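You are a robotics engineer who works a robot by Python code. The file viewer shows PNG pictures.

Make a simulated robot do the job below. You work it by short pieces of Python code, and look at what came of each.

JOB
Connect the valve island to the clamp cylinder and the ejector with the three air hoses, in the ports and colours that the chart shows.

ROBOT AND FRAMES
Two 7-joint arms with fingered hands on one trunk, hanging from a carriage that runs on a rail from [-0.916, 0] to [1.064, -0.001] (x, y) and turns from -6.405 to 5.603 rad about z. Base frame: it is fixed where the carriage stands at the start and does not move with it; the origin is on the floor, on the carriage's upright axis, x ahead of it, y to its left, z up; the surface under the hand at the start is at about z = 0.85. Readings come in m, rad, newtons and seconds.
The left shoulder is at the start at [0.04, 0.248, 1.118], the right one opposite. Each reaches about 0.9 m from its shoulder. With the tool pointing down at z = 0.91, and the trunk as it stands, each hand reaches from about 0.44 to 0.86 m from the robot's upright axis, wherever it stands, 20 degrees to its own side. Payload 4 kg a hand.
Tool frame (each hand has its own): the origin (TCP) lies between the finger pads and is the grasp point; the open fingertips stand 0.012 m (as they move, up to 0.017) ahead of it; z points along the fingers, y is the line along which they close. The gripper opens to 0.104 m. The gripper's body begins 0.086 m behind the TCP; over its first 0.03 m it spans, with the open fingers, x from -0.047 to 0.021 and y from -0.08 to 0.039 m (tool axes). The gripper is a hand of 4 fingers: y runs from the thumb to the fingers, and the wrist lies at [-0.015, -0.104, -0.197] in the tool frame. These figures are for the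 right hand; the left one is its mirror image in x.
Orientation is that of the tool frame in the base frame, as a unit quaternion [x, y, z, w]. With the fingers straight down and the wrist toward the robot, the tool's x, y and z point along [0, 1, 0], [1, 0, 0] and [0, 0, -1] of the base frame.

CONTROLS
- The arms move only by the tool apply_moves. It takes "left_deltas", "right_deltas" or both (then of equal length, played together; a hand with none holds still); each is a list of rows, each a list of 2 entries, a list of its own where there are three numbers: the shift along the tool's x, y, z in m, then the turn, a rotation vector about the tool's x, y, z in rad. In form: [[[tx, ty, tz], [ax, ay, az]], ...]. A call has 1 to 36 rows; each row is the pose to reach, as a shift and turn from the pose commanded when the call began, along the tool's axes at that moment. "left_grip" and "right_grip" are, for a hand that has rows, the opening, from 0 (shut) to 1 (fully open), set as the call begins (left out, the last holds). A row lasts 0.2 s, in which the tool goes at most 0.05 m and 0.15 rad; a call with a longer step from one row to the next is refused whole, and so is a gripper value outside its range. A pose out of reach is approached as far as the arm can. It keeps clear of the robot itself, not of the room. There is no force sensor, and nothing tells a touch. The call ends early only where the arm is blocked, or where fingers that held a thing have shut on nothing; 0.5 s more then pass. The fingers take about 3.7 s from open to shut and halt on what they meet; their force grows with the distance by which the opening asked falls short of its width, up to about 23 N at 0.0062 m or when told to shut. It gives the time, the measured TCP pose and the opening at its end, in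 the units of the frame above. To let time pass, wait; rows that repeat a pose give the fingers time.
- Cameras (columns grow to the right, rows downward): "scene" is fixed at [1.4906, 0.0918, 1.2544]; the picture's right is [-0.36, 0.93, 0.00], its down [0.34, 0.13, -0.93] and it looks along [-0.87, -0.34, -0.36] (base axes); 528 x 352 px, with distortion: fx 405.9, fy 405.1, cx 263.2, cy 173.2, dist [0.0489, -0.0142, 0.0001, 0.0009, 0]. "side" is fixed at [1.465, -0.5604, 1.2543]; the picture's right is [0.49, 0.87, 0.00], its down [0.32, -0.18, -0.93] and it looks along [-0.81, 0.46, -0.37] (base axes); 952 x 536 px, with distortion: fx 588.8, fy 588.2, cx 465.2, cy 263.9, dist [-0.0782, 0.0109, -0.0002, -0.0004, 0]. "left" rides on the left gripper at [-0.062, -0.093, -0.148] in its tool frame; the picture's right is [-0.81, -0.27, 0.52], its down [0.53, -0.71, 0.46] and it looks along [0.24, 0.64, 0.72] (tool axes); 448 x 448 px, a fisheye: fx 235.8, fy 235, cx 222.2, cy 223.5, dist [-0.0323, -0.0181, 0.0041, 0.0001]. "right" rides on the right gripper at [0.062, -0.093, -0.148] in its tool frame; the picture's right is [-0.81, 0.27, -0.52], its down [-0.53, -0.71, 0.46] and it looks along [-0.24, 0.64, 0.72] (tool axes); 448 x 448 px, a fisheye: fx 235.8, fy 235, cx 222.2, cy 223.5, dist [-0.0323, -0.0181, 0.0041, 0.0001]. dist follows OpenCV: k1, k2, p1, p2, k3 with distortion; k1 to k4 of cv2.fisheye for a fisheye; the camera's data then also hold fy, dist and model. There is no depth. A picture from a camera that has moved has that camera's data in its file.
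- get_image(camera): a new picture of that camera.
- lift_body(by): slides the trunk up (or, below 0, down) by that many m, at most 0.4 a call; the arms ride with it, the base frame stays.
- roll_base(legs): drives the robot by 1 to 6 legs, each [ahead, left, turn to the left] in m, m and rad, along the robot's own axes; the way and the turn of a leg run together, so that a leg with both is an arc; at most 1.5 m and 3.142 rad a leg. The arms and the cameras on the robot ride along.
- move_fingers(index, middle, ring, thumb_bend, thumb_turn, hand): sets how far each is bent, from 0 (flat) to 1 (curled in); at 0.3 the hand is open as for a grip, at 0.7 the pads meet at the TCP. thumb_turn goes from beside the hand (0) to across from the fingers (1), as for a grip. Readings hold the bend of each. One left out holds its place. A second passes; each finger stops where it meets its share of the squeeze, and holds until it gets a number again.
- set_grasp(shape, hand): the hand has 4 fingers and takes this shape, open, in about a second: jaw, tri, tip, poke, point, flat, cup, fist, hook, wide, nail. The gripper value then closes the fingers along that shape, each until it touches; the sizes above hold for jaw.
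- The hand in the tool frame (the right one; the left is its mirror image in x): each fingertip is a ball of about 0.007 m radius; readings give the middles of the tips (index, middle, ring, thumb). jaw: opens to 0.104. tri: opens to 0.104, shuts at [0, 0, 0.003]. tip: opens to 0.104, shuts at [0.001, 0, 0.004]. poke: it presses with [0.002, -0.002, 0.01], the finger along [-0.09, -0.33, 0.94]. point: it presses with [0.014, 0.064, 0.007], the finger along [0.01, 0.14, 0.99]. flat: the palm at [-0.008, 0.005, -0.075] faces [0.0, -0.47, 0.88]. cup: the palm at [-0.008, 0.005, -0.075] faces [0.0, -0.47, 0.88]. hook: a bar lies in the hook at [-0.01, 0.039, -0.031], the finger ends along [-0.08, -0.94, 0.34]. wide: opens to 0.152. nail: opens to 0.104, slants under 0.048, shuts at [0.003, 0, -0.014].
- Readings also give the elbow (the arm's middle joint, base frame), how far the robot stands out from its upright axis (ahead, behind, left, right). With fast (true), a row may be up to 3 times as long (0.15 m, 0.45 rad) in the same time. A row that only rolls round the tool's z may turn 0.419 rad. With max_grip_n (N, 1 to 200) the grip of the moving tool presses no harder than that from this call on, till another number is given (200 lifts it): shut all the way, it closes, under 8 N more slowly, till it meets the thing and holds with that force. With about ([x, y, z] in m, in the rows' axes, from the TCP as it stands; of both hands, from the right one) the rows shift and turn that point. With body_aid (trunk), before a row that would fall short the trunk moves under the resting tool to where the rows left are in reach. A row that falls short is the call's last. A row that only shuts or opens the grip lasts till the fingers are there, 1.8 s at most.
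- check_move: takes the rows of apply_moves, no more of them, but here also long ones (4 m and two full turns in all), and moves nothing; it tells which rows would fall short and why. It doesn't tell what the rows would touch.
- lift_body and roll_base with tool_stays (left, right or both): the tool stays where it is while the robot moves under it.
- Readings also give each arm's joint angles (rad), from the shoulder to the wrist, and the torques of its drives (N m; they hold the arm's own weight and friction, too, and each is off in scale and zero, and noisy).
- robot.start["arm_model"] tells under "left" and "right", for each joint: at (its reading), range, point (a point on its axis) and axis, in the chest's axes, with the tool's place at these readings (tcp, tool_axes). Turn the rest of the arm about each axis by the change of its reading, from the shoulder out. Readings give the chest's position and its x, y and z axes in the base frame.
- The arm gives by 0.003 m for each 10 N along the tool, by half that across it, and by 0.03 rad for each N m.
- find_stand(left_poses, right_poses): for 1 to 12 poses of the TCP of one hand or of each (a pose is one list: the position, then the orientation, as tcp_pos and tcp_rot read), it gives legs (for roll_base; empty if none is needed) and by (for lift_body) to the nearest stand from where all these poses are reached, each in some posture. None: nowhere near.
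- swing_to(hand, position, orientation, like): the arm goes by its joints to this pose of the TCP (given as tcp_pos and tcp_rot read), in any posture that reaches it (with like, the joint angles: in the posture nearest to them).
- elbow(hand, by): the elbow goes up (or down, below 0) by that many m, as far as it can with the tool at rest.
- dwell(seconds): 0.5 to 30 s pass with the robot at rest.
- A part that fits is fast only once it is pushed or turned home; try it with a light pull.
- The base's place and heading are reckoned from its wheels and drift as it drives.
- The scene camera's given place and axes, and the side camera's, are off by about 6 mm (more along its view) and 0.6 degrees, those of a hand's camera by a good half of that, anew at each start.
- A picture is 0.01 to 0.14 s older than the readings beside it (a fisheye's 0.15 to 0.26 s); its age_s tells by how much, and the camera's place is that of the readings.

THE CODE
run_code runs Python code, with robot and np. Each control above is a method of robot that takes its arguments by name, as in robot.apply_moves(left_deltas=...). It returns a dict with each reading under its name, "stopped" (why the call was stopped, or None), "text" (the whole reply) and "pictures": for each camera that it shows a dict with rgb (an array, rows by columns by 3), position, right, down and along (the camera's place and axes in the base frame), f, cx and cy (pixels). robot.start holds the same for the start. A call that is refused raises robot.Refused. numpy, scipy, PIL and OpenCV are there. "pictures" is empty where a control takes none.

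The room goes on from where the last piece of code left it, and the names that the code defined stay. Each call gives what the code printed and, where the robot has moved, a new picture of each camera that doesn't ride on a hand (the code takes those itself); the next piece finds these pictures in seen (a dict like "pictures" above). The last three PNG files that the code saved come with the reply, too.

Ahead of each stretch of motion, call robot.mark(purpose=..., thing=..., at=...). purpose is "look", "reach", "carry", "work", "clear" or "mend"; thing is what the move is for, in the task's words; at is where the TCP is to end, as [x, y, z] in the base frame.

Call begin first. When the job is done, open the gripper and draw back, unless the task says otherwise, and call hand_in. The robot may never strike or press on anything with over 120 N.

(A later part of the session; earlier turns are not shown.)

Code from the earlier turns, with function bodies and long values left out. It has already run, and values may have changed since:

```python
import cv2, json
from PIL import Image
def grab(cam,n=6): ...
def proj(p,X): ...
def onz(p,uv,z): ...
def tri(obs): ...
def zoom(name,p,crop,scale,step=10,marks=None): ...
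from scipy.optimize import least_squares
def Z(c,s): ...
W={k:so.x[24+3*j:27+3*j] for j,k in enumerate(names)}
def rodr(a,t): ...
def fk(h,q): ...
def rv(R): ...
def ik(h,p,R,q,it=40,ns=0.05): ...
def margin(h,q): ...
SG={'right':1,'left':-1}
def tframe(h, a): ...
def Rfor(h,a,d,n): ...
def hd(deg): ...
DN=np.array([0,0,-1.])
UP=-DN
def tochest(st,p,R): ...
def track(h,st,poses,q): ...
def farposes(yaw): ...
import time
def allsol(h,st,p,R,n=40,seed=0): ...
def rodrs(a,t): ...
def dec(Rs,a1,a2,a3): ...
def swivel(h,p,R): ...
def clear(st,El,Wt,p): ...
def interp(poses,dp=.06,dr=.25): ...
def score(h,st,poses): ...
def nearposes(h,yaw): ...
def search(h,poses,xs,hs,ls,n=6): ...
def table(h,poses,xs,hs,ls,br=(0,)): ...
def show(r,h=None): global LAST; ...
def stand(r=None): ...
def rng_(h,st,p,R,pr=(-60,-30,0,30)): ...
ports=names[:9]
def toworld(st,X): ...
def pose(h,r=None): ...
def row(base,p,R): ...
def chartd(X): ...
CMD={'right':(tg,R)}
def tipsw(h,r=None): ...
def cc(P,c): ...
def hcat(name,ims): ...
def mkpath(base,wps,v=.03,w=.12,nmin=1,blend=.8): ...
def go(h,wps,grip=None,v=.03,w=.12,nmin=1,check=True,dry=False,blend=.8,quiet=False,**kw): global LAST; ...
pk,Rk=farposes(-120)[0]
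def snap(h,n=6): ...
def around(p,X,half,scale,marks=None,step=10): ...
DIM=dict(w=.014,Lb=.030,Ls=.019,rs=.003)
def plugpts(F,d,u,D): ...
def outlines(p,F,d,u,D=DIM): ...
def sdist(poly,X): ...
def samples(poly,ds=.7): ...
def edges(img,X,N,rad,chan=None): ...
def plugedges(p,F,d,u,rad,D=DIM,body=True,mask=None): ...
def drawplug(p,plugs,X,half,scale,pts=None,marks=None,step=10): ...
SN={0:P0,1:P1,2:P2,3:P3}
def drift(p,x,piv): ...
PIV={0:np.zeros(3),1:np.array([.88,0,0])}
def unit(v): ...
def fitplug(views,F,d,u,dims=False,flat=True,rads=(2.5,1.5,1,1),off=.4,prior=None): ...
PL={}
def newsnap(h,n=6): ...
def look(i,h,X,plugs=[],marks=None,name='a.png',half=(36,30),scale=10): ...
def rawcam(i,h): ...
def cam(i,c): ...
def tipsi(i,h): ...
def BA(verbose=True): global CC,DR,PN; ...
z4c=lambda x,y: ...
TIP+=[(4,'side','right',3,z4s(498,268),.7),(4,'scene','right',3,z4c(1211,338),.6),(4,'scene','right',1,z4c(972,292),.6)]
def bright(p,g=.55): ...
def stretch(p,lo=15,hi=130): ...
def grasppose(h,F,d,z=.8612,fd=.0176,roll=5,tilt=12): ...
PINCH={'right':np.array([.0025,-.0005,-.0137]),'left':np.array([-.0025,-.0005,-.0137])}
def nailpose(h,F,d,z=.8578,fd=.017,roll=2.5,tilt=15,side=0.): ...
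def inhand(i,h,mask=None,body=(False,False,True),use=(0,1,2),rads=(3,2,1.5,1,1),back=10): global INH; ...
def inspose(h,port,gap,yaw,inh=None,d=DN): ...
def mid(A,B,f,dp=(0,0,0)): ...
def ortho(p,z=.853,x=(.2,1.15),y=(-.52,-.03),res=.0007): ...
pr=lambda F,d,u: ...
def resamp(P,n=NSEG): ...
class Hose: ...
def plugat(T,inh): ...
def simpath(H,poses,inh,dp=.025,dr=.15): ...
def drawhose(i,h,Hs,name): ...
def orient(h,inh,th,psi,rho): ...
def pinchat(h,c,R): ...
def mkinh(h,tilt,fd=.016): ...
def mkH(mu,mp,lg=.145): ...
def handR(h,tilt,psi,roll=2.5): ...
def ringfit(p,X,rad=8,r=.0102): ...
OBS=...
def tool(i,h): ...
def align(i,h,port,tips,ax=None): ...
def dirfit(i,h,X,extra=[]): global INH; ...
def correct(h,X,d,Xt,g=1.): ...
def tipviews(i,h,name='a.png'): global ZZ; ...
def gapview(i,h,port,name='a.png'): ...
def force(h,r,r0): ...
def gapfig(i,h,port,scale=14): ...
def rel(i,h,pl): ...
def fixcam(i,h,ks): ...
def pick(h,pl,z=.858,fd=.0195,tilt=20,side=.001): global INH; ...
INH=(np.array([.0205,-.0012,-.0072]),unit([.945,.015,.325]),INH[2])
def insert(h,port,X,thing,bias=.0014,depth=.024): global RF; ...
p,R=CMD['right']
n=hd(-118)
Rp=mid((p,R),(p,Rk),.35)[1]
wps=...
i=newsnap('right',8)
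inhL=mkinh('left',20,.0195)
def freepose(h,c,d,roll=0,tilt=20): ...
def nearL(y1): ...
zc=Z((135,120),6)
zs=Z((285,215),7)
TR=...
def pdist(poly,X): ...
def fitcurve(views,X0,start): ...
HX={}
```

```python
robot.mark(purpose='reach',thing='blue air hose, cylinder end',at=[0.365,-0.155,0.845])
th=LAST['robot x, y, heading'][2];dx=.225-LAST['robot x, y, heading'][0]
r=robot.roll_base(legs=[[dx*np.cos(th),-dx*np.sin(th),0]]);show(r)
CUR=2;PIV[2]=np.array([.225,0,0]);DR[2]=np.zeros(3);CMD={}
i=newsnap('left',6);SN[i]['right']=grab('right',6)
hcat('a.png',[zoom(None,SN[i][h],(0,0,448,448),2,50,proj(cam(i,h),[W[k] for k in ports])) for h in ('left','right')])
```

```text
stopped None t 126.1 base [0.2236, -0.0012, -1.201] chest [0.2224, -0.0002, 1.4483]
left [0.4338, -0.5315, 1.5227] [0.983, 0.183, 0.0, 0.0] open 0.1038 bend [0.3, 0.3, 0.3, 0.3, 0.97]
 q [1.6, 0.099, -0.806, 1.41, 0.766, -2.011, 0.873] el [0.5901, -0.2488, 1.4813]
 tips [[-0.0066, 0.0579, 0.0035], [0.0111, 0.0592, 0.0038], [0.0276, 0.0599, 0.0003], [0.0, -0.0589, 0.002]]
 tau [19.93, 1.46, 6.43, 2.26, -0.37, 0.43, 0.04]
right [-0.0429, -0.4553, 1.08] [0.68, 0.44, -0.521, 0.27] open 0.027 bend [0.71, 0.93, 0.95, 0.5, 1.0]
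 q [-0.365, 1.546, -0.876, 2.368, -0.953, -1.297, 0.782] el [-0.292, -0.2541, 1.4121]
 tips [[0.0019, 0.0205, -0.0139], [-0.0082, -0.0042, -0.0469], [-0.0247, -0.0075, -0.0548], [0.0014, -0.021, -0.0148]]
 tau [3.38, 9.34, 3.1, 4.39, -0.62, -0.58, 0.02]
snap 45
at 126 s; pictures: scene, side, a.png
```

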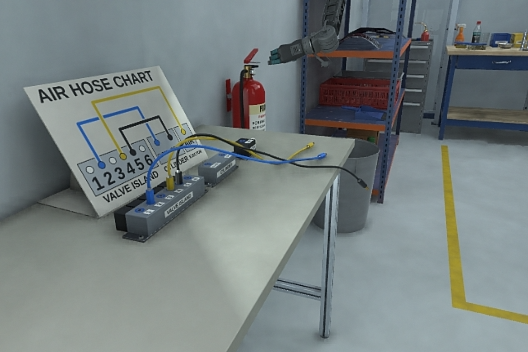

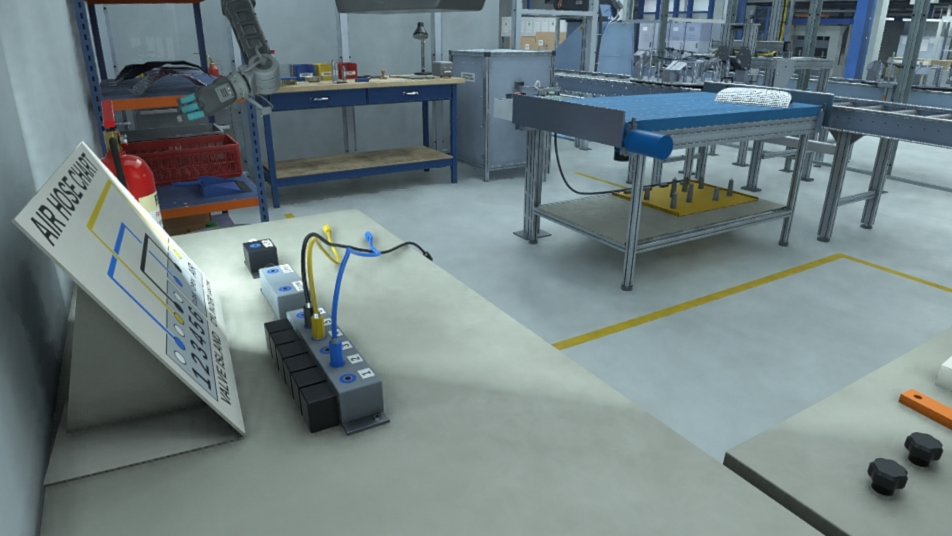

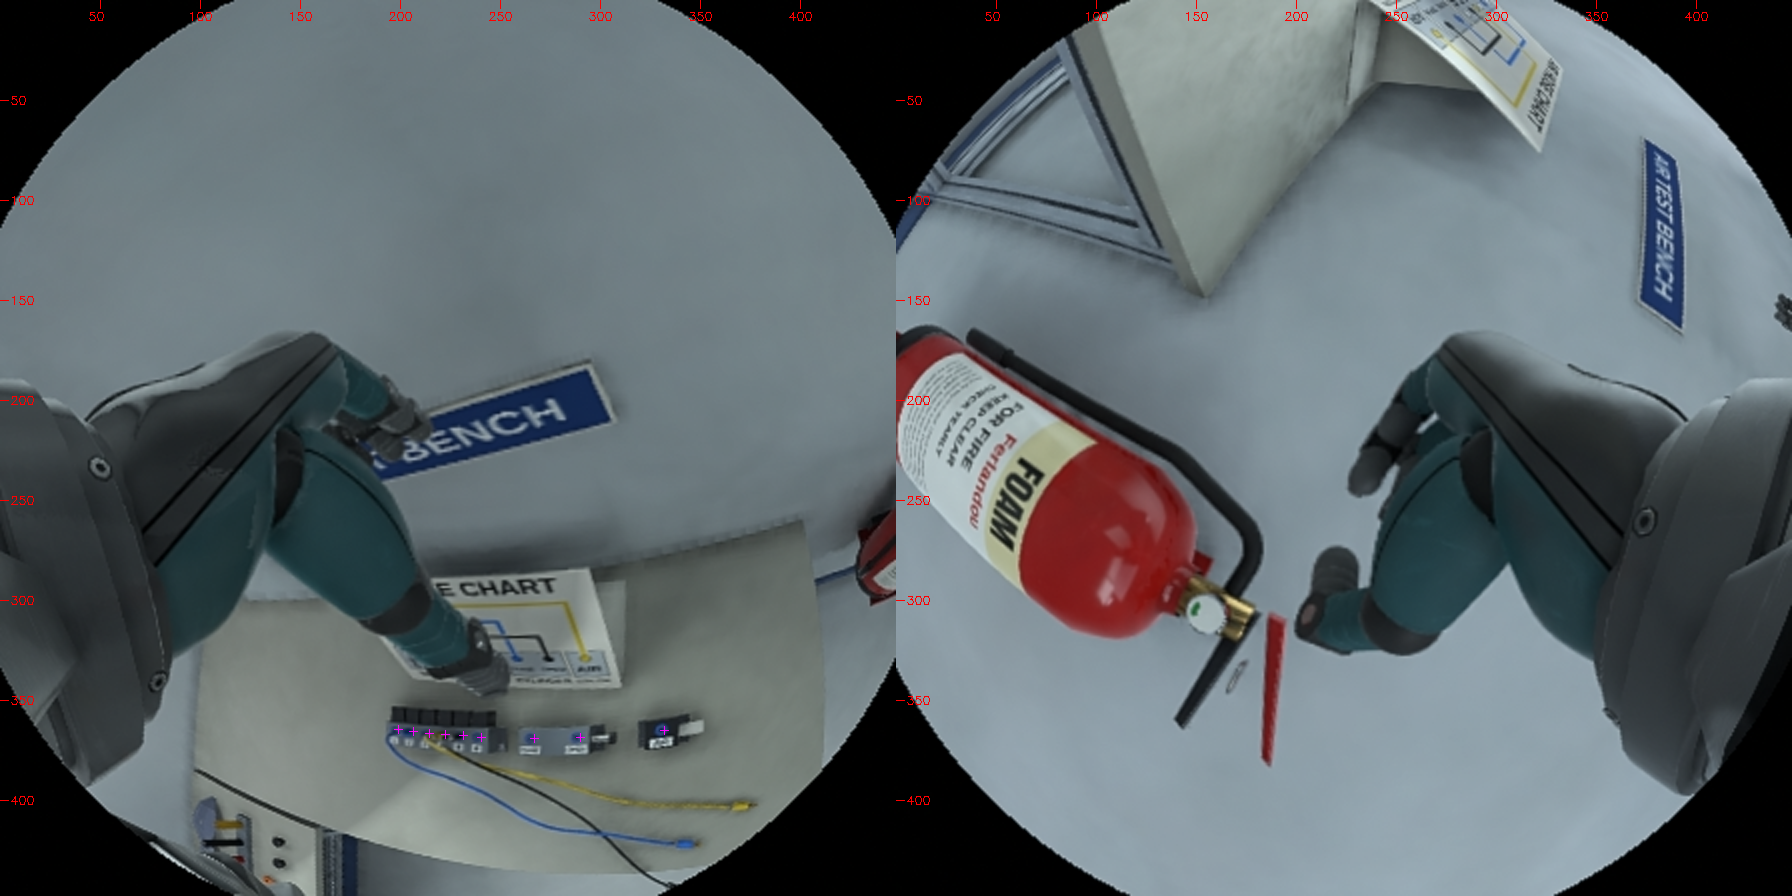

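```python
for k in ['p1','p6','close','open','air']:
    uv,q,o=ringfit(cam(45,'left'),W[k],3);print(k,o.round(1),round(q,2));OBS.append((45,'left',k,uv,.3))
c45=cam(45,'left');zoom('a.png',c45,(300,385,400,448),14,10)
for k,uv in [('b',(343,421.5)),('y',(371,403))]: print(k,onz(c45,uv,.857))
CMD['left']=pose('left');print(CMD['left'])
Tb=freepose('left',[.365,-.155,.858],hd(170))
T1=(np.array([.375,-.235,1.03]),Tb[1])
go('left',[(np.array([.40,-.42,1.25]),mid(CMD['left'],T1,.5)[1]),T1],dry=True,v=.04)
for T_ in (T1,Tb,inspose('left',W['close'],0,10,inhL)): rng_('left',stand(),*T_)
```

```text
p1 [4.8 1.4] 0.38
p6 [-1.9  0.2] 0.24
close [-1.9  0.1] 0.26
open [-1.7 -0. ] 0.27
air [-1.4 -0.1] 0.36
b [ 0.3633 -0.154   0.857 ]
y [ 0.2713 -0.2123  0.857 ]
(array([ 0.4338, -0.5315,  1.5227]), array([[ 0.933 ,  0.3599,  0.    ],
       [ 0.3599, -0.933 ,  0.    ],
       [ 0.    ,  0.    , -1.    ]]))
17 every row is in reach
left fingertips at the last pose, as now bent (base frame): [[0.359, -0.291, 1.029], [0.374, -0.295, 1.022], [0.391, -0.299, 1.02], [0.385, -0.177, 1.027]]
[ 0.375 -0.235  1.03 ] psi -100.0 30.0
     -60 [-0.46  0.41 -0.39  2.38  0.45 -1.12  0.11] 0.14 [-0.07  0.37 -0.28]
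     -30 [-0.13  0.84 -0.75  2.38  0.42 -0.92  0.61] 0.14 [ 0.03  0.48 -0.23]
     0 [ 0.67  1.05 -1.57  2.38  0.25 -0.76  1.21] 0.14 [ 0.16  0.51 -0.15]
     30 [ 1.46  0.84 -2.39  2.38 -0.05 -0.71  1.92] 0.14 [ 0.27  0.48 -0.05]
[ 0.363 -0.155  0.844] psi -105.0 35.0
     -60 [-0.65  0.37 -0.4   1.91  0.58 -0.58 -0.28] 0.5 [-0.12  0.35 -0.26]
     -30 [-0.35  0.73 -0.84  1.91  0.18 -0.41  0.54] 0.6 [-0.03  0.45 -0.25]
     0 [ 0.25  0.89 -1.57  1.91 -0.4  -0.47  1.53] 0.6 [ 0.1   0.48 -0.22]
     30 [ 0.85  0.73 -2.3   1.91 -0.64 -0.68  2.19] 0.27 [ 0.22  0.45 -0.18]
[ 0.646 -0.391  0.933] psi -95.0 50.0
     -60 [ 0.08  0.1  -0.57  1.32 -1.23 -1.19  0.37] 0.51 [ 0.09  0.27 -0.32]
     -30 [ 0.32  0.33 -1.03  1.32 -0.84 -1.46  0.53] 0.55 [ 0.15  0.33 -0.29]
     0 [ 0.67  0.42 -1.57  1.32 -0.42 -1.64  0.77] 0.37 [ 0.23  0.35 -0.24]
     30 [ 1.01  0.33 -2.11  1.32  0.03 -1.7   1.08] 0.31 [ 0.3   0.33 -0.18]
at 126 s; pictures: scene, side, a.png
```

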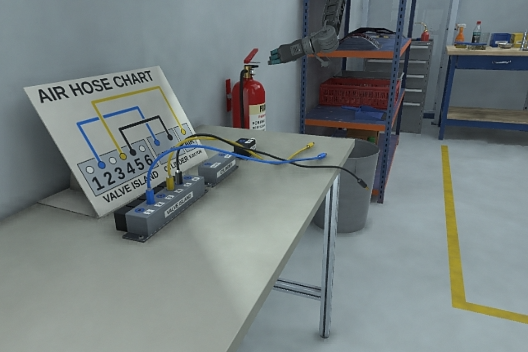

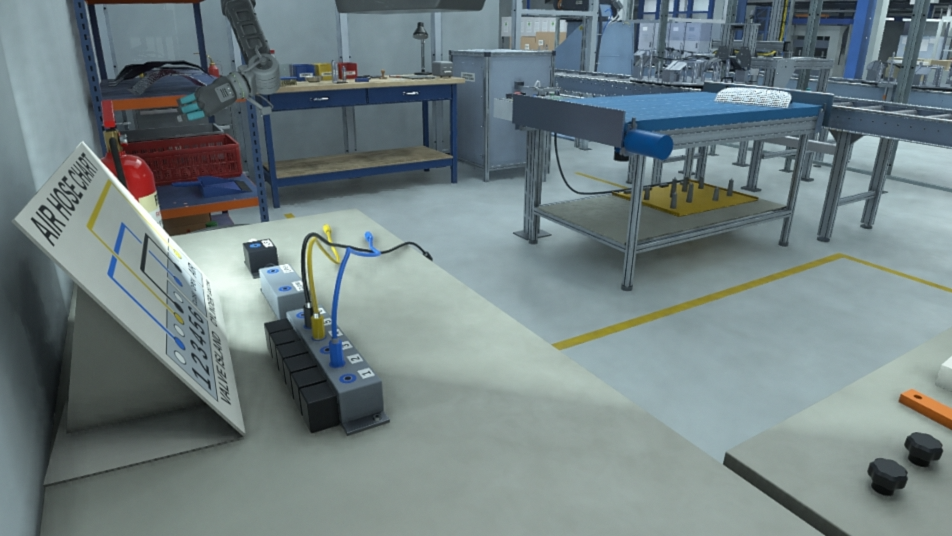

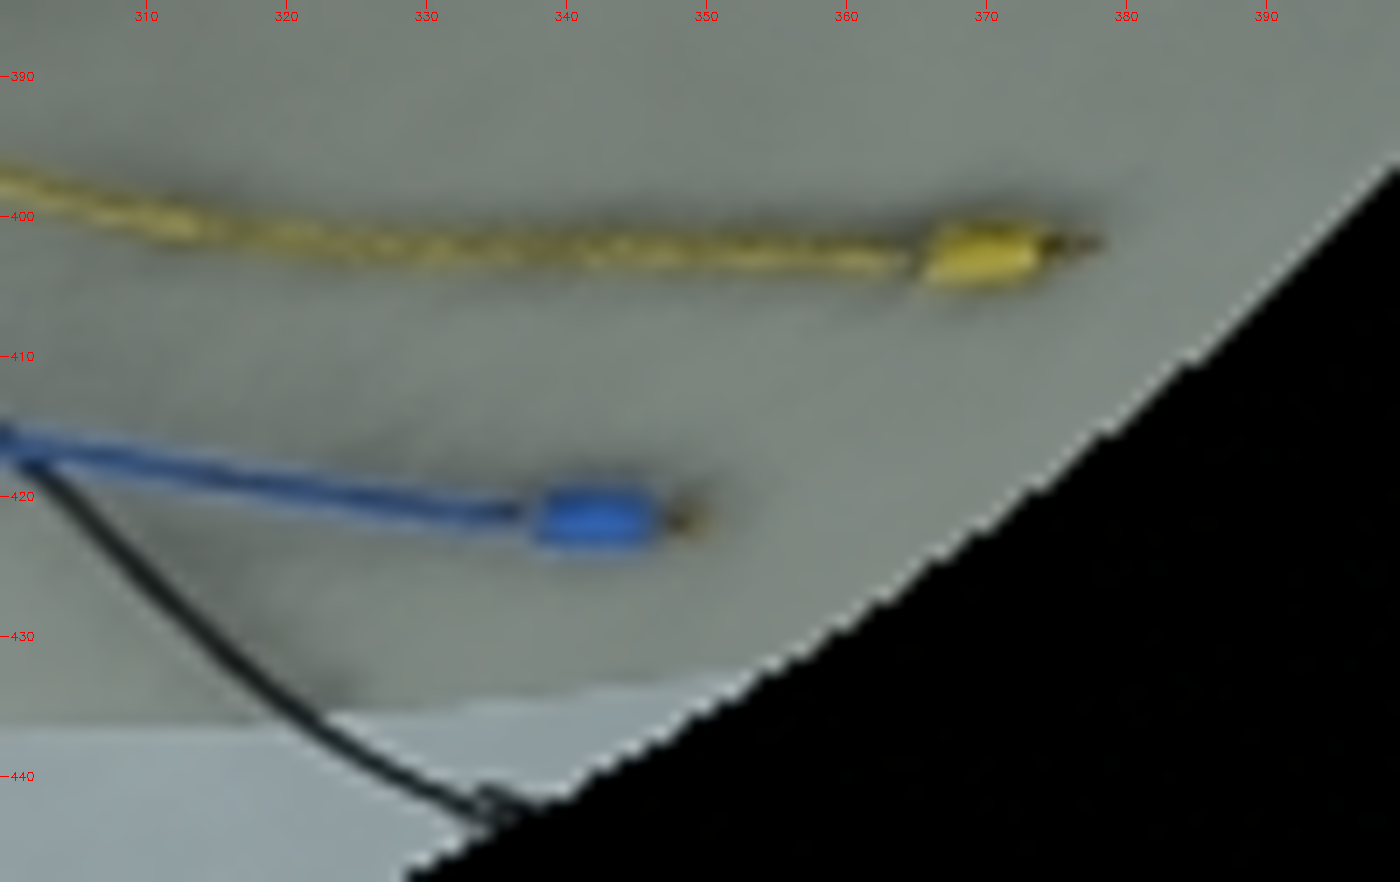

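```python
OBS=[o for o in OBS if not(o[0]==45 and o[2]=='p1')]
robot.mark(purpose='reach',thing='blue air hose, cylinder end',at=Tb[0].tolist())
r=robot.set_grasp(shape='nail',hand='left');LAST=r
T1=(np.array([.372,-.22,1.0]),Tb[1])
r=go('left',[(np.array([.40,-.42,1.25]),mid(CMD['left'],T1,.5)[1]),T1],grip=.25,v=.04)
i=newsnap('left',8);T_=tipsi(i,'left')
hcat('a.png',[around(cam(i,c),(T_[0]+T_[3])/2,hf,sc_,T_) for c,hf,sc_ in (('side',(32,26),12),('scene',(24,19),16))])
zoom('b.png',SN[i]['left'],(150,130,448,380),5,20,proj(cam(i,'left'),list(T_[[0,3]])+[W[k] for k in ports]))
```

```text
stopped None t 130.9 base [0.2232, -0.0012, -1.201] chest [0.2221, 0.0001, 1.4491]
left [0.3727, -0.2192, 0.9998] [0.981, -0.084, -0.173, -0.016] open 0.0267 bend [0.71, 0.93, 0.95, 0.5, 1.0]
 q [0.475, 1.04, -1.478, 2.328, 0.154, -0.721, 1.183] el [0.7475, 0.0624, 1.279]
 tips [[-0.0019, 0.0213, -0.0139], [0.0092, -0.0045, -0.047], [0.0241, -0.007, -0.0552], [-0.0018, -0.0207, -0.015]]
 tau [7.61, 5.91, 3.74, 6.72, -0.01, 0.51, 0.12]
 rows 17 err mm [ 0.7  0.8 -0.2] rot [ 0.0023 -0.0002  0.0033]
snap 46
crop (301, 140) 12
crop (276, 84) 16
at 131 s; pictures: scene, side, a.png, b.png
```

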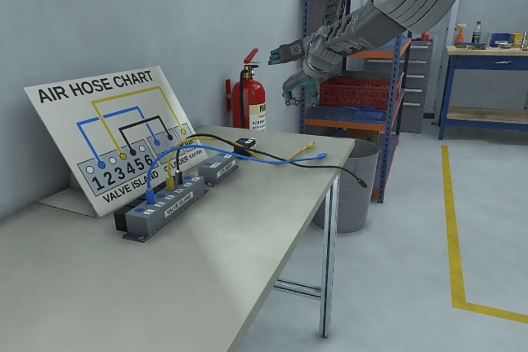

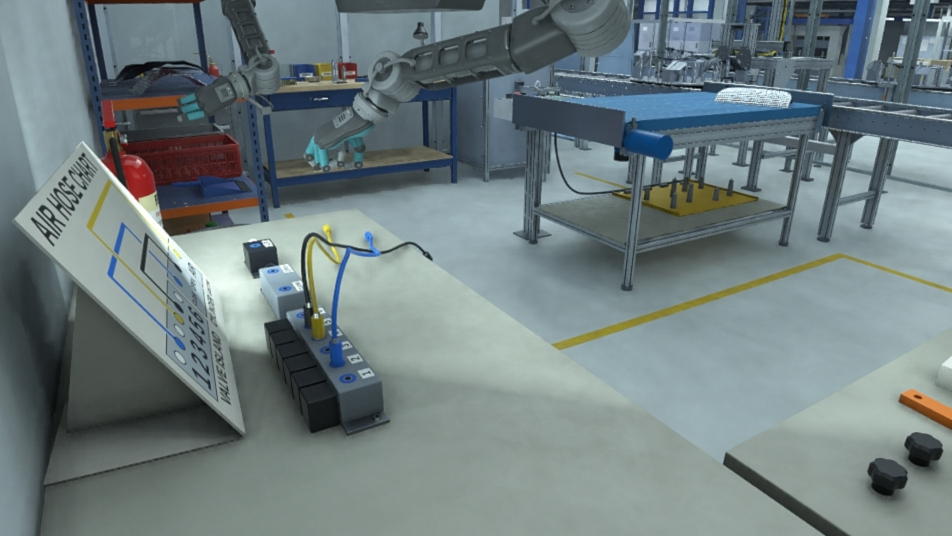

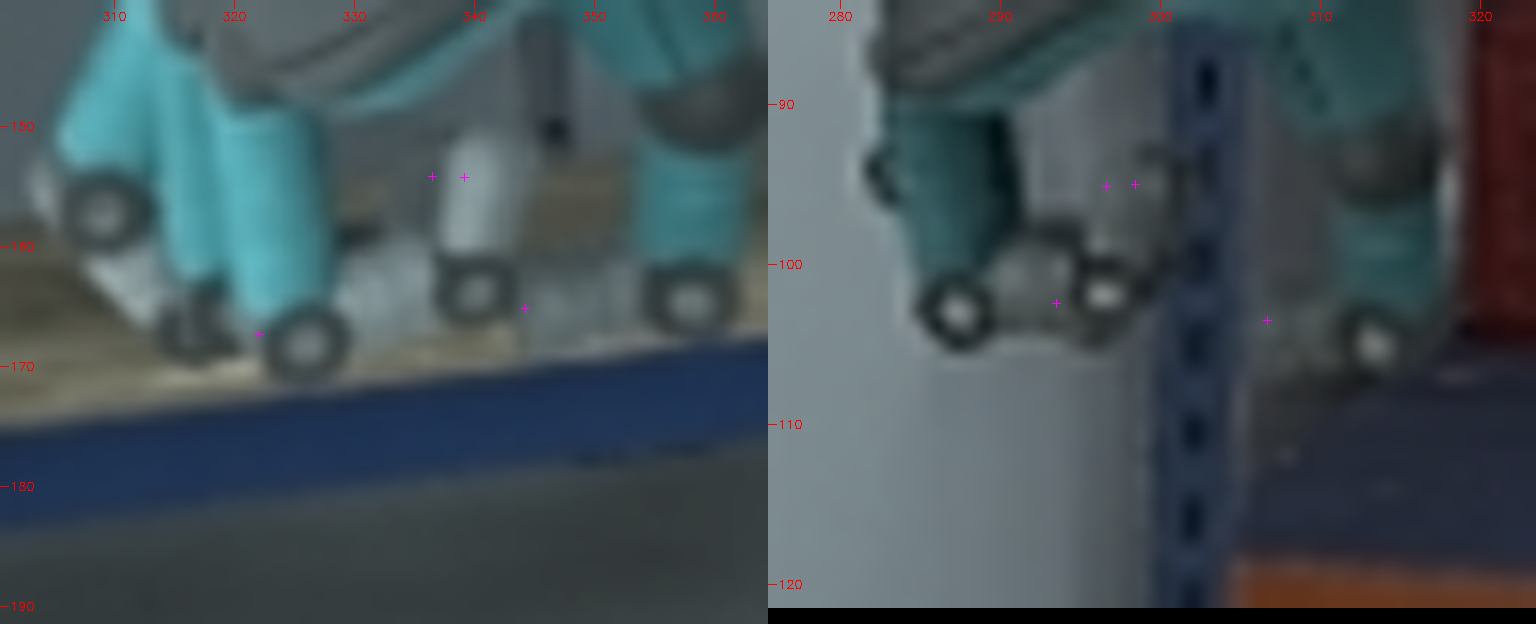

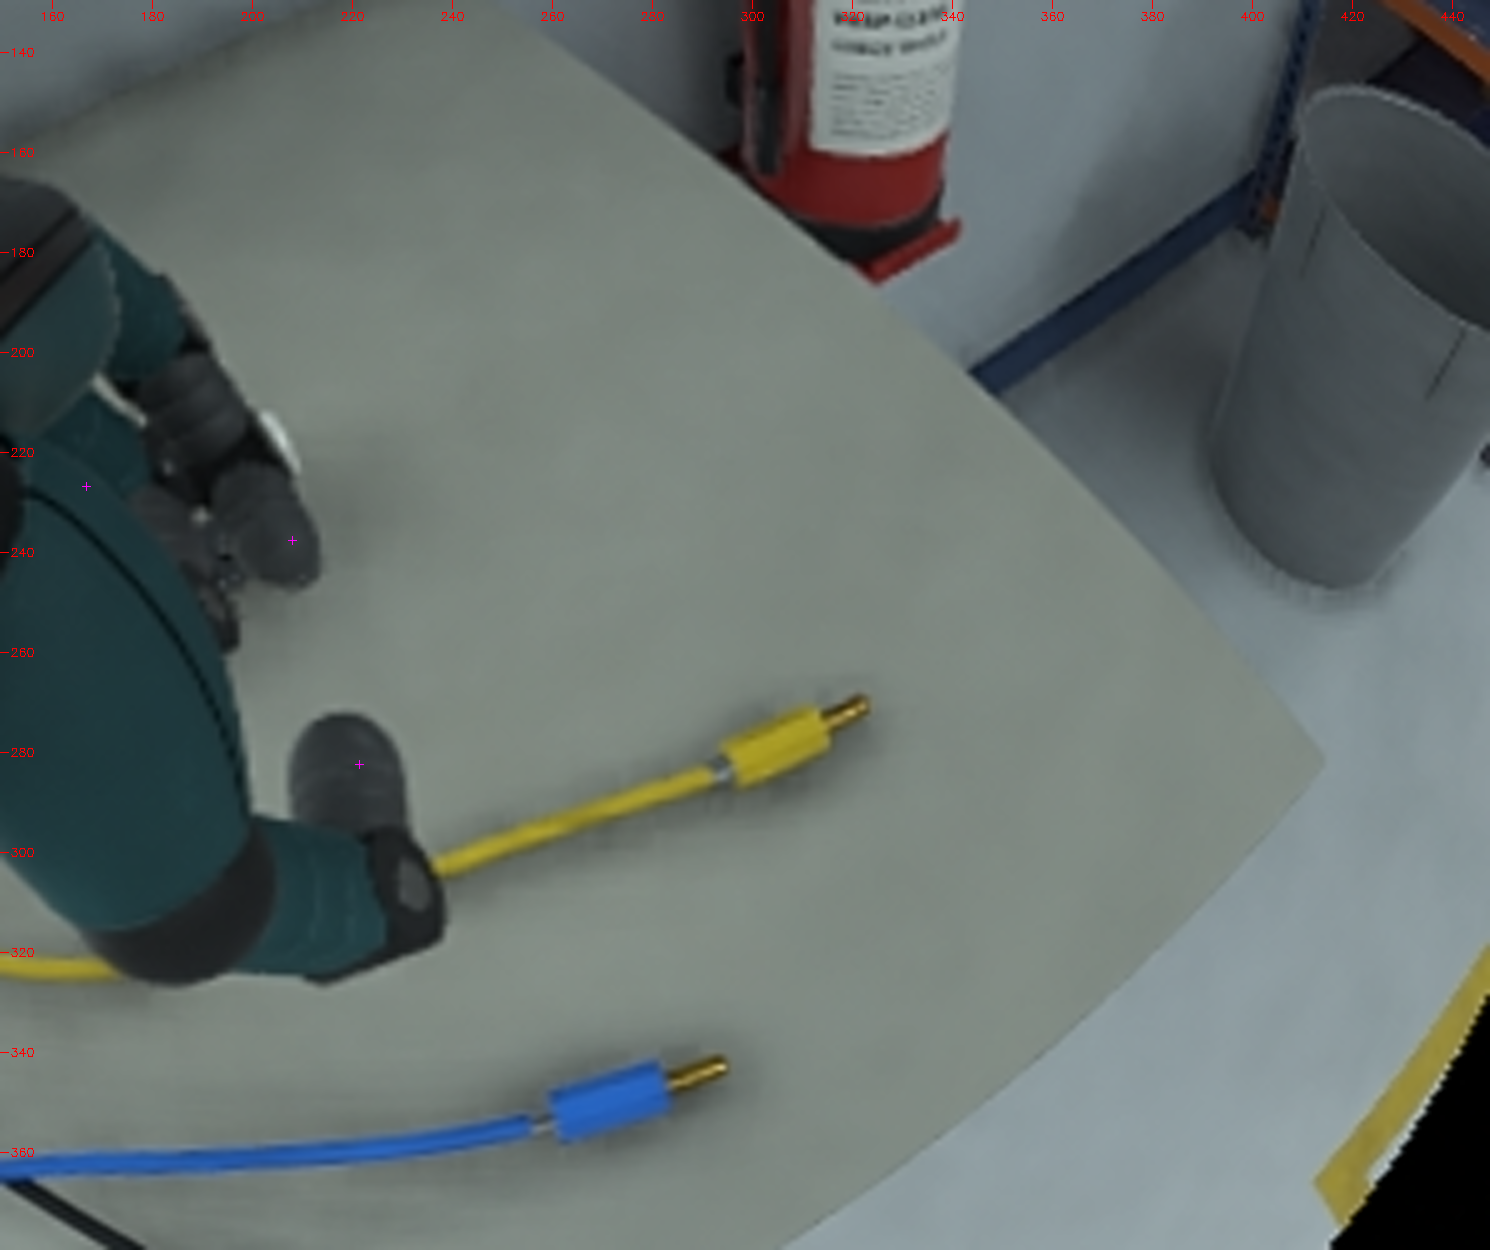

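```python
zl=Z((150,130),5);z45=Z((300,385),14);za=Z((190,120),8);zb=Z((295,215),9)
TIP+=[(46,'left','left',3,zl(346,769),.4),(46,'left','left',0,zl(279,546),.5)]
_tipsi=tipsi
def tipsi(i,h):
    p,R=tool(i,h);return p+np.vstack([np.array(SN[i]['r'][h+'_fingertips']),[-SG[h]*.0068,-.0435,-.0199]])@R.T
TIP+=[(46,'side','left',4,Z((301,140),12)(690,299),.7),(46,'scene','left',4,Z((276,84),16)(1374-768,343),.6)]
NEW={'b2c':[(46,'left',zl(610,1102),.4),(45,'left',z45(592,519),.3),(44,'scene',za(1060,282),.4),(44,'side',zb(662,184),.5)],
'y2c':[(46,'left',zl(776,745),.4),(45,'left',z45(982,252),.3),(44,'scene',za(964,198),.4),(44,'side',zb(287,120),.5)],
'b2_tip':[(46,'left',zl(717,1066),.4),(45,'left',z45(702,518),.7)],'y2_tip':[(46,'left',zl(860,705),.4),(45,'left',z45(1093,245),.6)],
'tcorner':[(46,'left',zl(1327,762),.5),(44,'scene',za(1321,152),.4),(44,'side',(359.5,209),1.)]}
for k,L in NEW.items():
    W[k]=tri([(cam(i_,c),uv) for i_,c,uv,_ in L])[0];OBS+=[(i_,c,k,np.array(uv),sg) for i_,c,uv,sg in L]
OBS=[o for o in OBS if not(o[2].endswith('_col') or (o[1]=='side' and o[2] in ports))]
OBS+=[(0,'side',k,ringfit(cam(0,'side'),W[k],2)[0],.15) for k in ports]
t0=time.time();BA();print(time.time()-t0)
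for k in ('b2','y2'):
    d=W[k+'_tip']-W[k+'c'];d[2]=0;d=unit(d)
    F,d,u,o,D,E=fitplug([(cam(46,'left'),)],W[k+'c']+d*.014,d,UP,prior=lambda F,d,u:[(F[2]-.8575)/.0003]);PL[k]=(F,d,u);print(k,F,d,u,o)
```

```text
0 side air [0.04 0.35]
44 side tcorner [-3.23 -0.81]
tip 3 right 0 [ 0.15 -1.01]
cost 55.67967811321148 {'scene': array([ 0.0015,  0.0022, -0.0081, -0.0066,  0.0023,  0.0088]), 'side': array([ 0.0027,  0.0009,  0.0085, -0.0007,  0.004 , -0.0018]), 'left': array([ 0.0023, -0.0013, -0.0019, -0.0028,  0.002 ,  0.0012]), 'right': array([ 0.0032,  0.0003, -0.0024,  0.0057, -0.009 ,  0.0017])} {2: array([0., 0., 0.]), 0: array([ 0.0053,  0.0016, -0.0054]), 1: array([-0.0003,  0.    ,  0.0104])}
air [ 0.4166 -0.3914  0.8969]; b2_tip [ 0.3373 -0.1502  0.858 ]; b2c [ 0.3649 -0.1564  0.8609]; bF_tip [ 1.0738 -0.1244  0.858 ]; bN_tip [ 0.3671 -0.1776  0.8579]; cbl [ 0.7152 -0.4099  0.8962]; cbr [ 0.7148 -0.36    0.896 ]; close [ 0.6371 -0.3916  0.8969]; ctl [ 0.9362 -0.4091  0.8951]; ctr [ 0.9363 -0.3595  0.8953]; kF_tip [ 1.0096 -0.1803  0.858 ]; kN_tip [ 0.3141 -0.1333  0.858 ]; open [ 0.5569 -0.3912  0.8968]; p1 [ 0.9165 -0.3915  0.8969]; p2 [ 0.8807 -0.3916  0.8969]; p3 [ 0.8446 -0.3916  0.8969]; p4 [ 0.8086 -0.3915  0.8969]; p5 [ 0.7727 -0.3916  0.8969]; p6 [ 0.7367 -0.3915  0.8969]; t16 [ 0.7727 -0.3927  0.9274]; tcorner [ 0.1266 -0.097   0.8497]; y2_tip [ 0.2469 -0.2128  0.858 ]; y2c [ 0.275  -0.2168  0.8603]; yF_tip [ 1.0609 -0.3668  0.8579]; yN_tip [ 0.3624 -0.2441  0.858 ]; 5.79144024848938
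b2 [ 0.3514 -0.1535  0.8575] [-0.9669  0.2552  0.0002] [0.0061 0.0222 0.9997] [[-0.0031 -0.0071]]
y2 [ 0.2612 -0.2151  0.8575] [-0.9868  0.1622  0.0003] [0.0285 0.1718 0.9847] [[-0.0149  0.0142]]
at 131 s; pictures: none, as the robot has not moved
```

```python
import inspect
print(PINCH,inhL,INH,DIM)
hcat('a.png',[cv2.resize(SN[46]['left']['rgb'],None,fx=1.8,fy=1.8,interpolation=cv2.INTER_CUBIC),cv2.resize(SN[46]['side']['rgb'][100:500,200:700],None,fx=2,fy=2,interpolation=cv2.INTER_CUBIC)])
```

```text
{'right': array([ 0.0025, -0.0005, -0.0137]), 'left': array([-0.0025, -0.0005, -0.0137])} (array([-0.0218, -0.003 , -0.0058]), array([-0.9397,  0.    ,  0.342 ]), array([-0.342 ,  0.    , -0.9397])) (array([ 0.0211, -0.0005, -0.0064]), array([0.9442, 0.0907, 0.3166]), array([ 0.3217,  0.1721, -0.9311])) {'w': 0.0138, 'Lb': 0.028, 'Ls': 0.0177, 'rs': 0.003}
at 131 s; pictures: a.png
```

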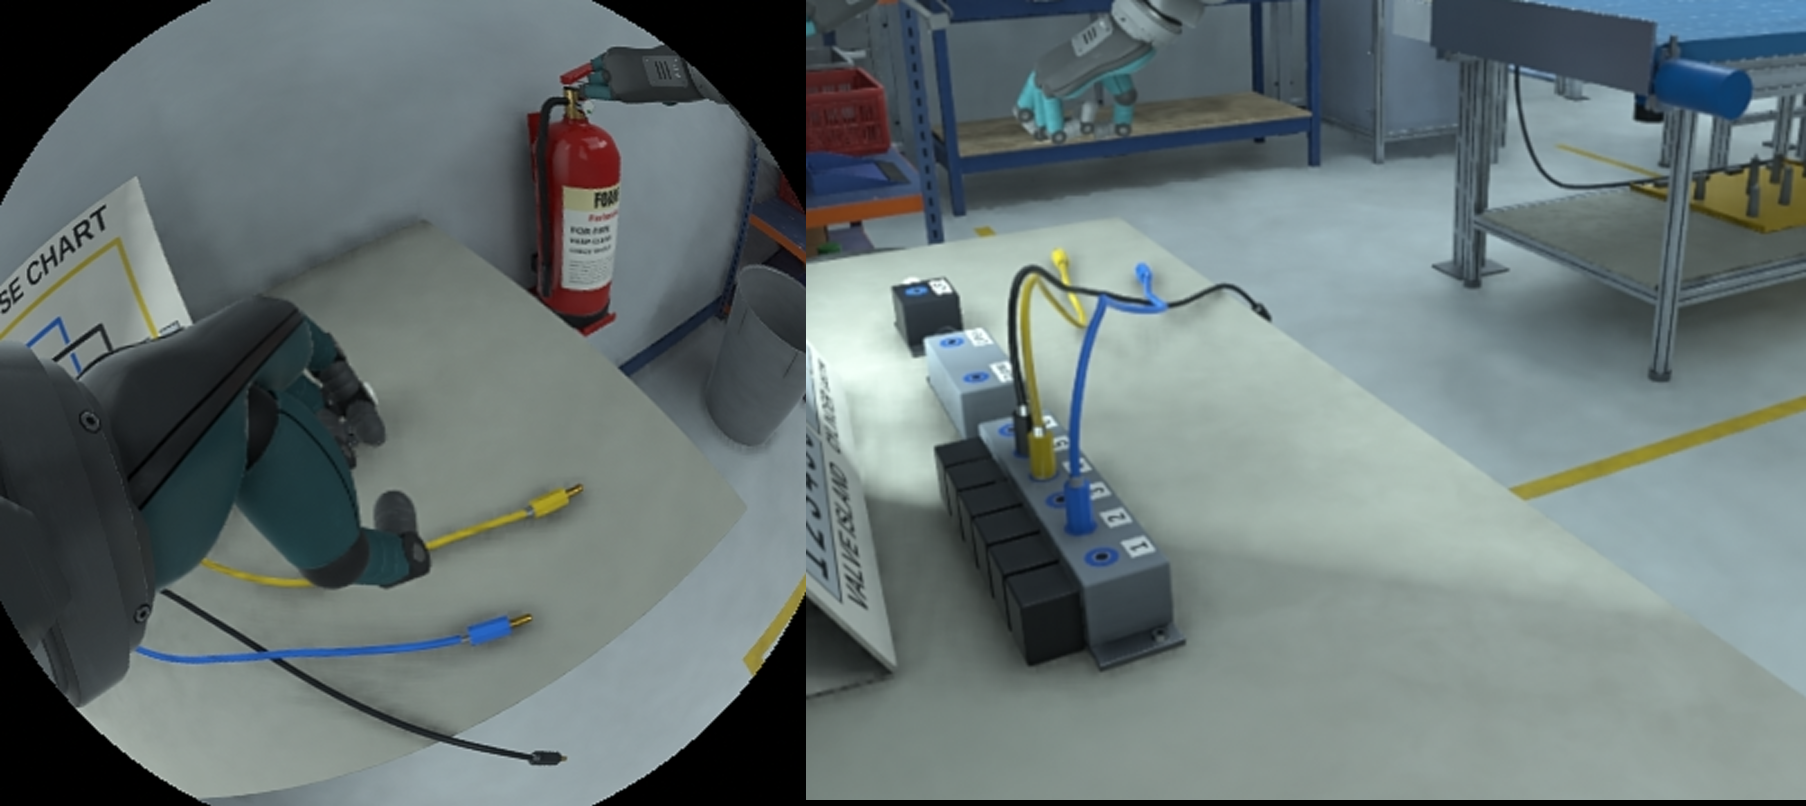

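```python
h='left'
F,d=PL['b2'][:2]
pg,Rg=nailpose(h,F,d,z=.8582,fd=.02,tilt=20,side=.001)
print(pg,Rg.T.round(3))
robot.mark(purpose='reach',thing='blue hose, cylinder end',at=pg.tolist())
go(h,[(pg+UP*.06+np.array([0,-.01,0]),Rg),(pg+UP*.025,Rg)],v=.025)
i=newsnap(h);print(len(PL['b2']))
pl=PL['b2'] if len(PL['b2'])==3 else (F,d,UP)
look(i,h,F-d*.008,[pl],tipsi(i,h));rel(i,h,pl)
```

```text
[ 0.3679 -0.1601  0.8445] [[ 0.905 -0.254 -0.342]
 [-0.255 -0.966  0.044]
 [-0.341  0.048 -0.939]]
stopped None t 133.0 base [0.2232, -0.0012, -1.201] chest [0.2221, 0.0001, 1.4488]
left [0.3678, -0.1586, 0.8691] [0.976, -0.128, -0.174, -0.001] open 0.0267 bend [0.71, 0.93, 0.95, 0.5, 1.0]
 q [0.18, 0.951, -1.452, 1.981, -0.272, -0.396, 1.3] el [0.7139, 0.1012, 1.2367]
 tips [[-0.0019, 0.0213, -0.0139], [0.0092, -0.0045, -0.047], [0.0241, -0.007, -0.0552], [-0.0018, -0.0207, -0.015]]
 tau [5.25, 6.16, 1.94, 6.94, -0.16, 0.53, 0.04]
 rows 8 err mm [-0.1  1.5 -0.4] rot [ 0.0005 -0.0018  0.0048]
snap 47
3
crop (331, 205) 10; crop (286, 125) 10; crop (198, 241) 10; 
tips rel (along,lat,up) [[-20.4, 22.1, 26.1], [-20.7, -19.9, 25.3]]
at 133 s; pictures: scene, side, a.png
```

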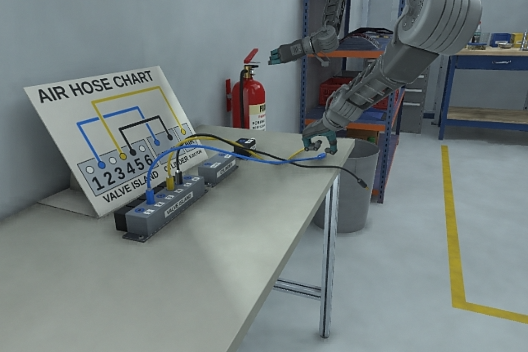

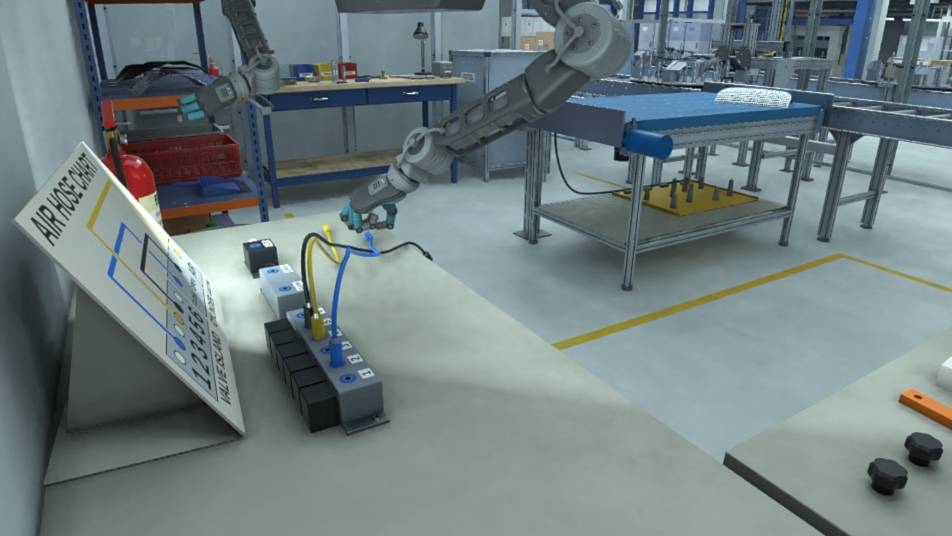

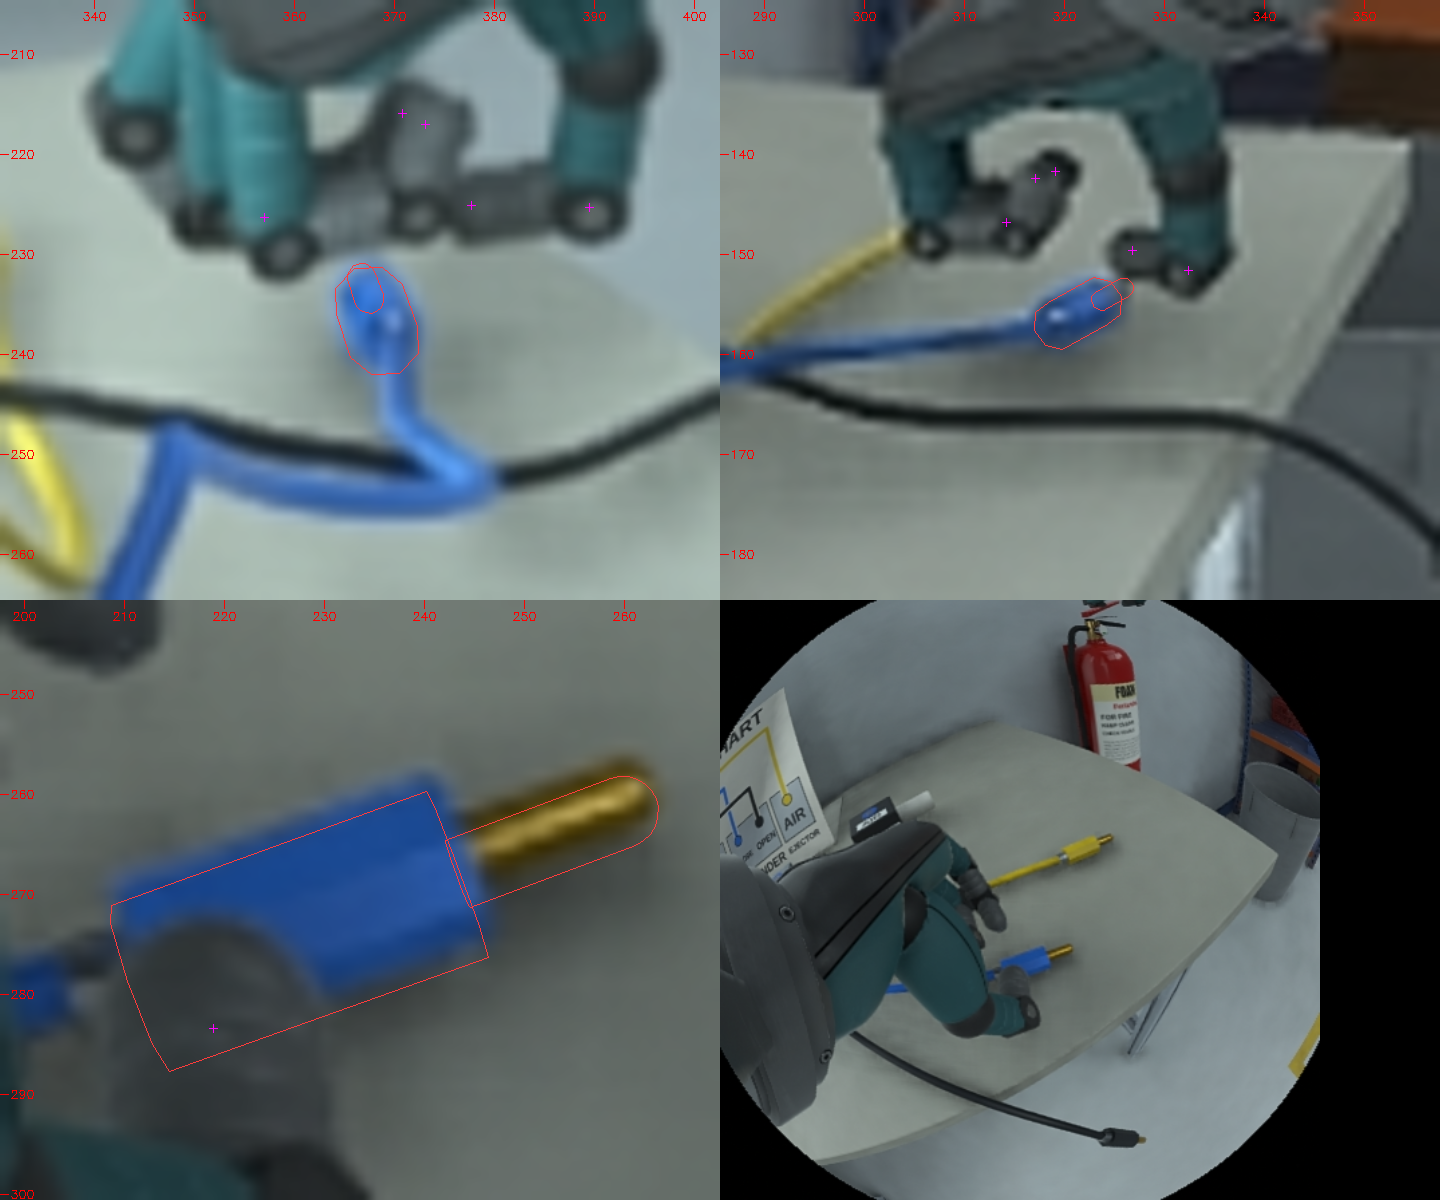

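```python
ch=cam(i,h)
mask=lambda X:~((X[:,0]<231)&(X[:,1]>270))
F0,d0,u0=PL['b2']
for pr in (lambda F,d,u:[(F[2]-.8575)/.0003], None):
    F,d,u,o,D,E=fitplug([(ch,True,mask),(cam(46,h),True,None),(cam(i,'side'),True,None),(cam(i,'scene'),True,None)],F0,d0,u0,flat=True,rads=(3,2,1.5,1),prior=pr)
    print(F,d,u,o.round(2).tolist())
F,d,u,o,D,E=fitplug([(ch,True,mask)],F0,d0,u0,flat=True,rads=(3,2,1.5,1),prior=lambda F,d,u:[(F[2]-.8575)/.0003])
print(F,d,u,o);pl=(F,d,u);rel(i,h,pl);look(i,h,F-d*.008,[pl],tipsi(i,h))
print(tool(i,h)[0],pose(h)[0])
```

```text
[ 0.3509 -0.1544  0.8577] [-0.9676  0.2525 -0.0027] [0.0048 0.0291 0.9996] [[-0.09, -0.66], [-0.0, 0.69], [0.47, -0.27], [-0.13, 0.18]]
[ 0.3511 -0.154   0.8587] [-0.9672  0.254   0.0003] [0.0077 0.0284 0.9996] [[-0.07, -0.46], [0.07, 0.47], [0.32, 0.02], [-0.07, 0.35]]
[ 0.35   -0.1551  0.8574] [-0.9683  0.2497 -0.0026] [0.0052 0.0302 0.9995] [[0.003  0.0394]]
tips rel (along,lat,up) [[-21.3, 20.4, 26.1], [-21.8, -21.7, 25.4]]
crop (330, 205) 10; crop (285, 125) 10; crop (198, 239) 10; 
[ 0.3678 -0.1593  0.869 ] [ 0.3678 -0.1586  0.8691]
at 133 s; pictures: a.png
```

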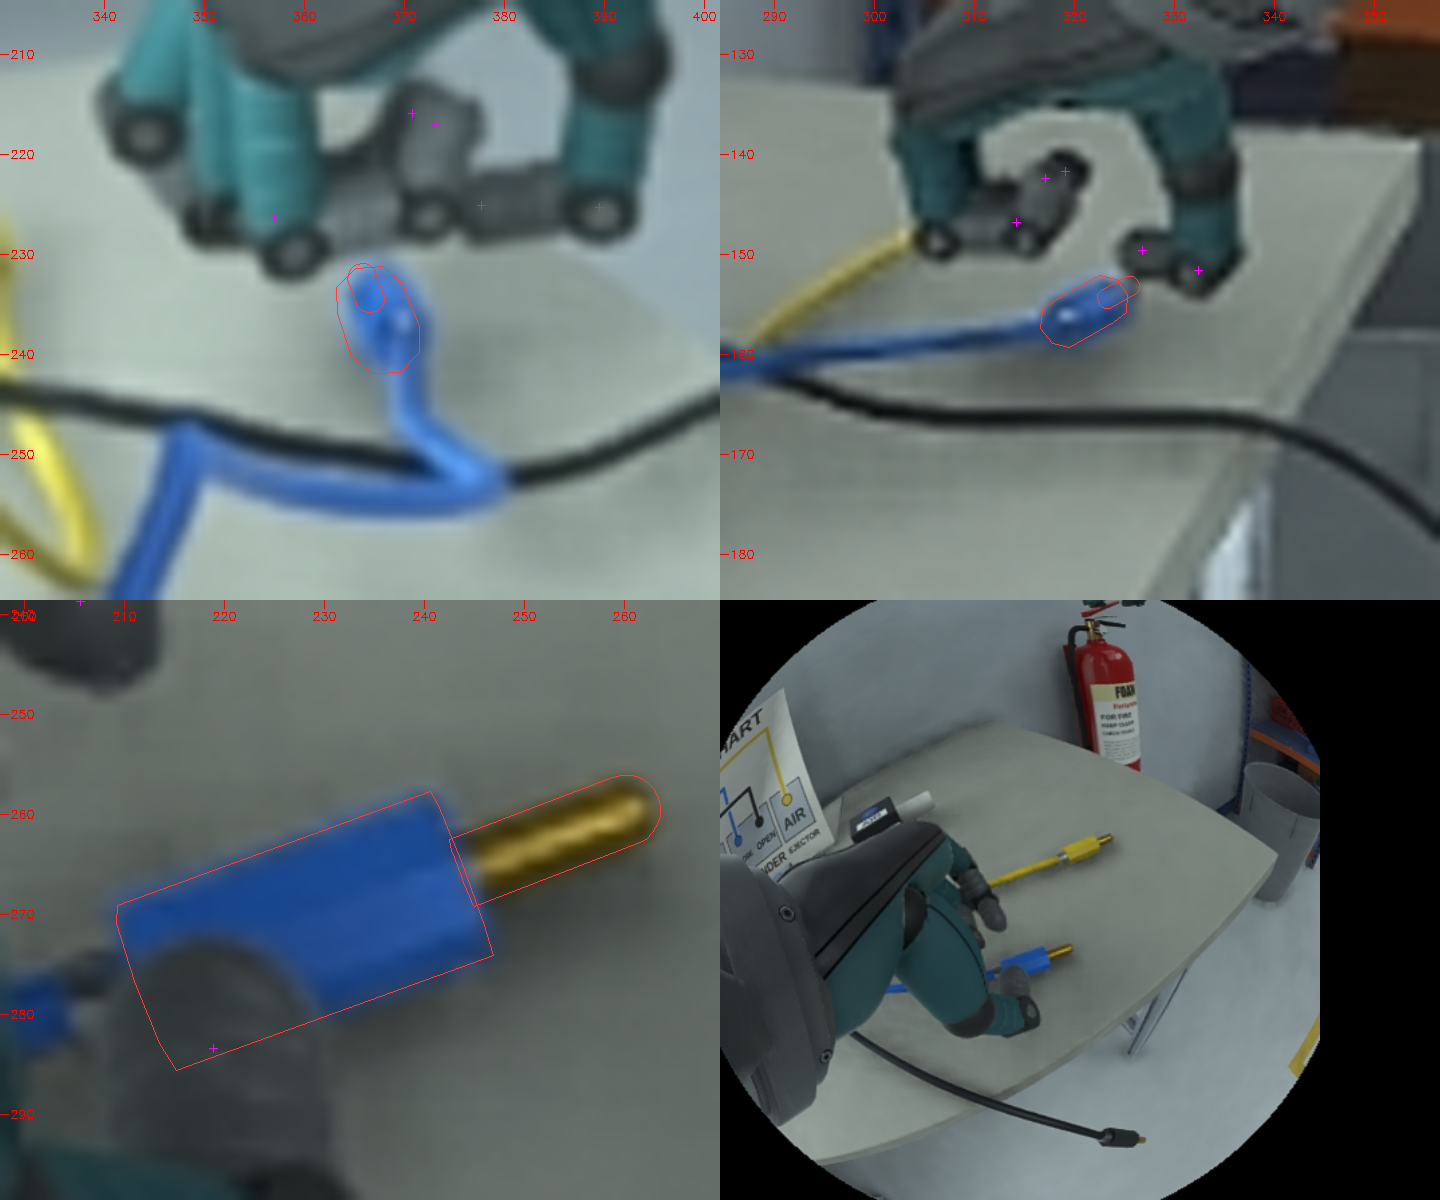

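```python
pl=(np.array([.3506,-.1546,.8580]),unit([-.9677,.252,0]),UP.copy())
i=pick(h,pl,z=.8584,fd=.0195,side=.0013)
```

```text
rows 5 err mm [-0.7  1.3 -0.1] rot [ 0.0025 -0.0021  0.0012]
force [-0.2303  1.4111  2.1394]
[[-19.1  22.    1.2]
 [-18.5 -20.    0.9]]
stopped None t 135.9 base [0.2232, -0.0012, -1.201] chest [0.2221, 0.0001, 1.4488]
left [0.3663, -0.1602, 0.8441] [0.977, -0.129, -0.173, 0.0] open 0.0095 bend [0.74, 0.96, 0.98, 0.5, 1.0]
 q [0.148, 0.899, -1.428, 1.89, -0.305, -0.353, 1.309] el [0.6992, 0.1002, 1.2233]
 tips [[-0.0033, 0.0111, -0.0146], [0.009, -0.0031, -0.0524], [0.0253, -0.0071, -0.0598], [-0.0031, -0.0143, -0.0152]]
 tau [4.32, 5.75, 2.68, 5.71, -0.14, 0.51, 0.21]
 rows 1 err mm [-0.3  1.  -0.6] rot [-0.002  -0.0039  0.0002]
snap 48
tips rel (along,lat,up) [[-18.7, 12.6, 1.2], [-19.1, -12.8, 0.6]]
crop (331, 205) 10; crop (286, 125) 10; crop (191, 226) 10; 
(array([-0.0206, -0.0015, -0.0076]), array([-0.9408,  0.0002,  0.339 ]), array([-0.3386,  0.0429, -0.9399]))
at 136 s; pictures: scene, side, a.png
```

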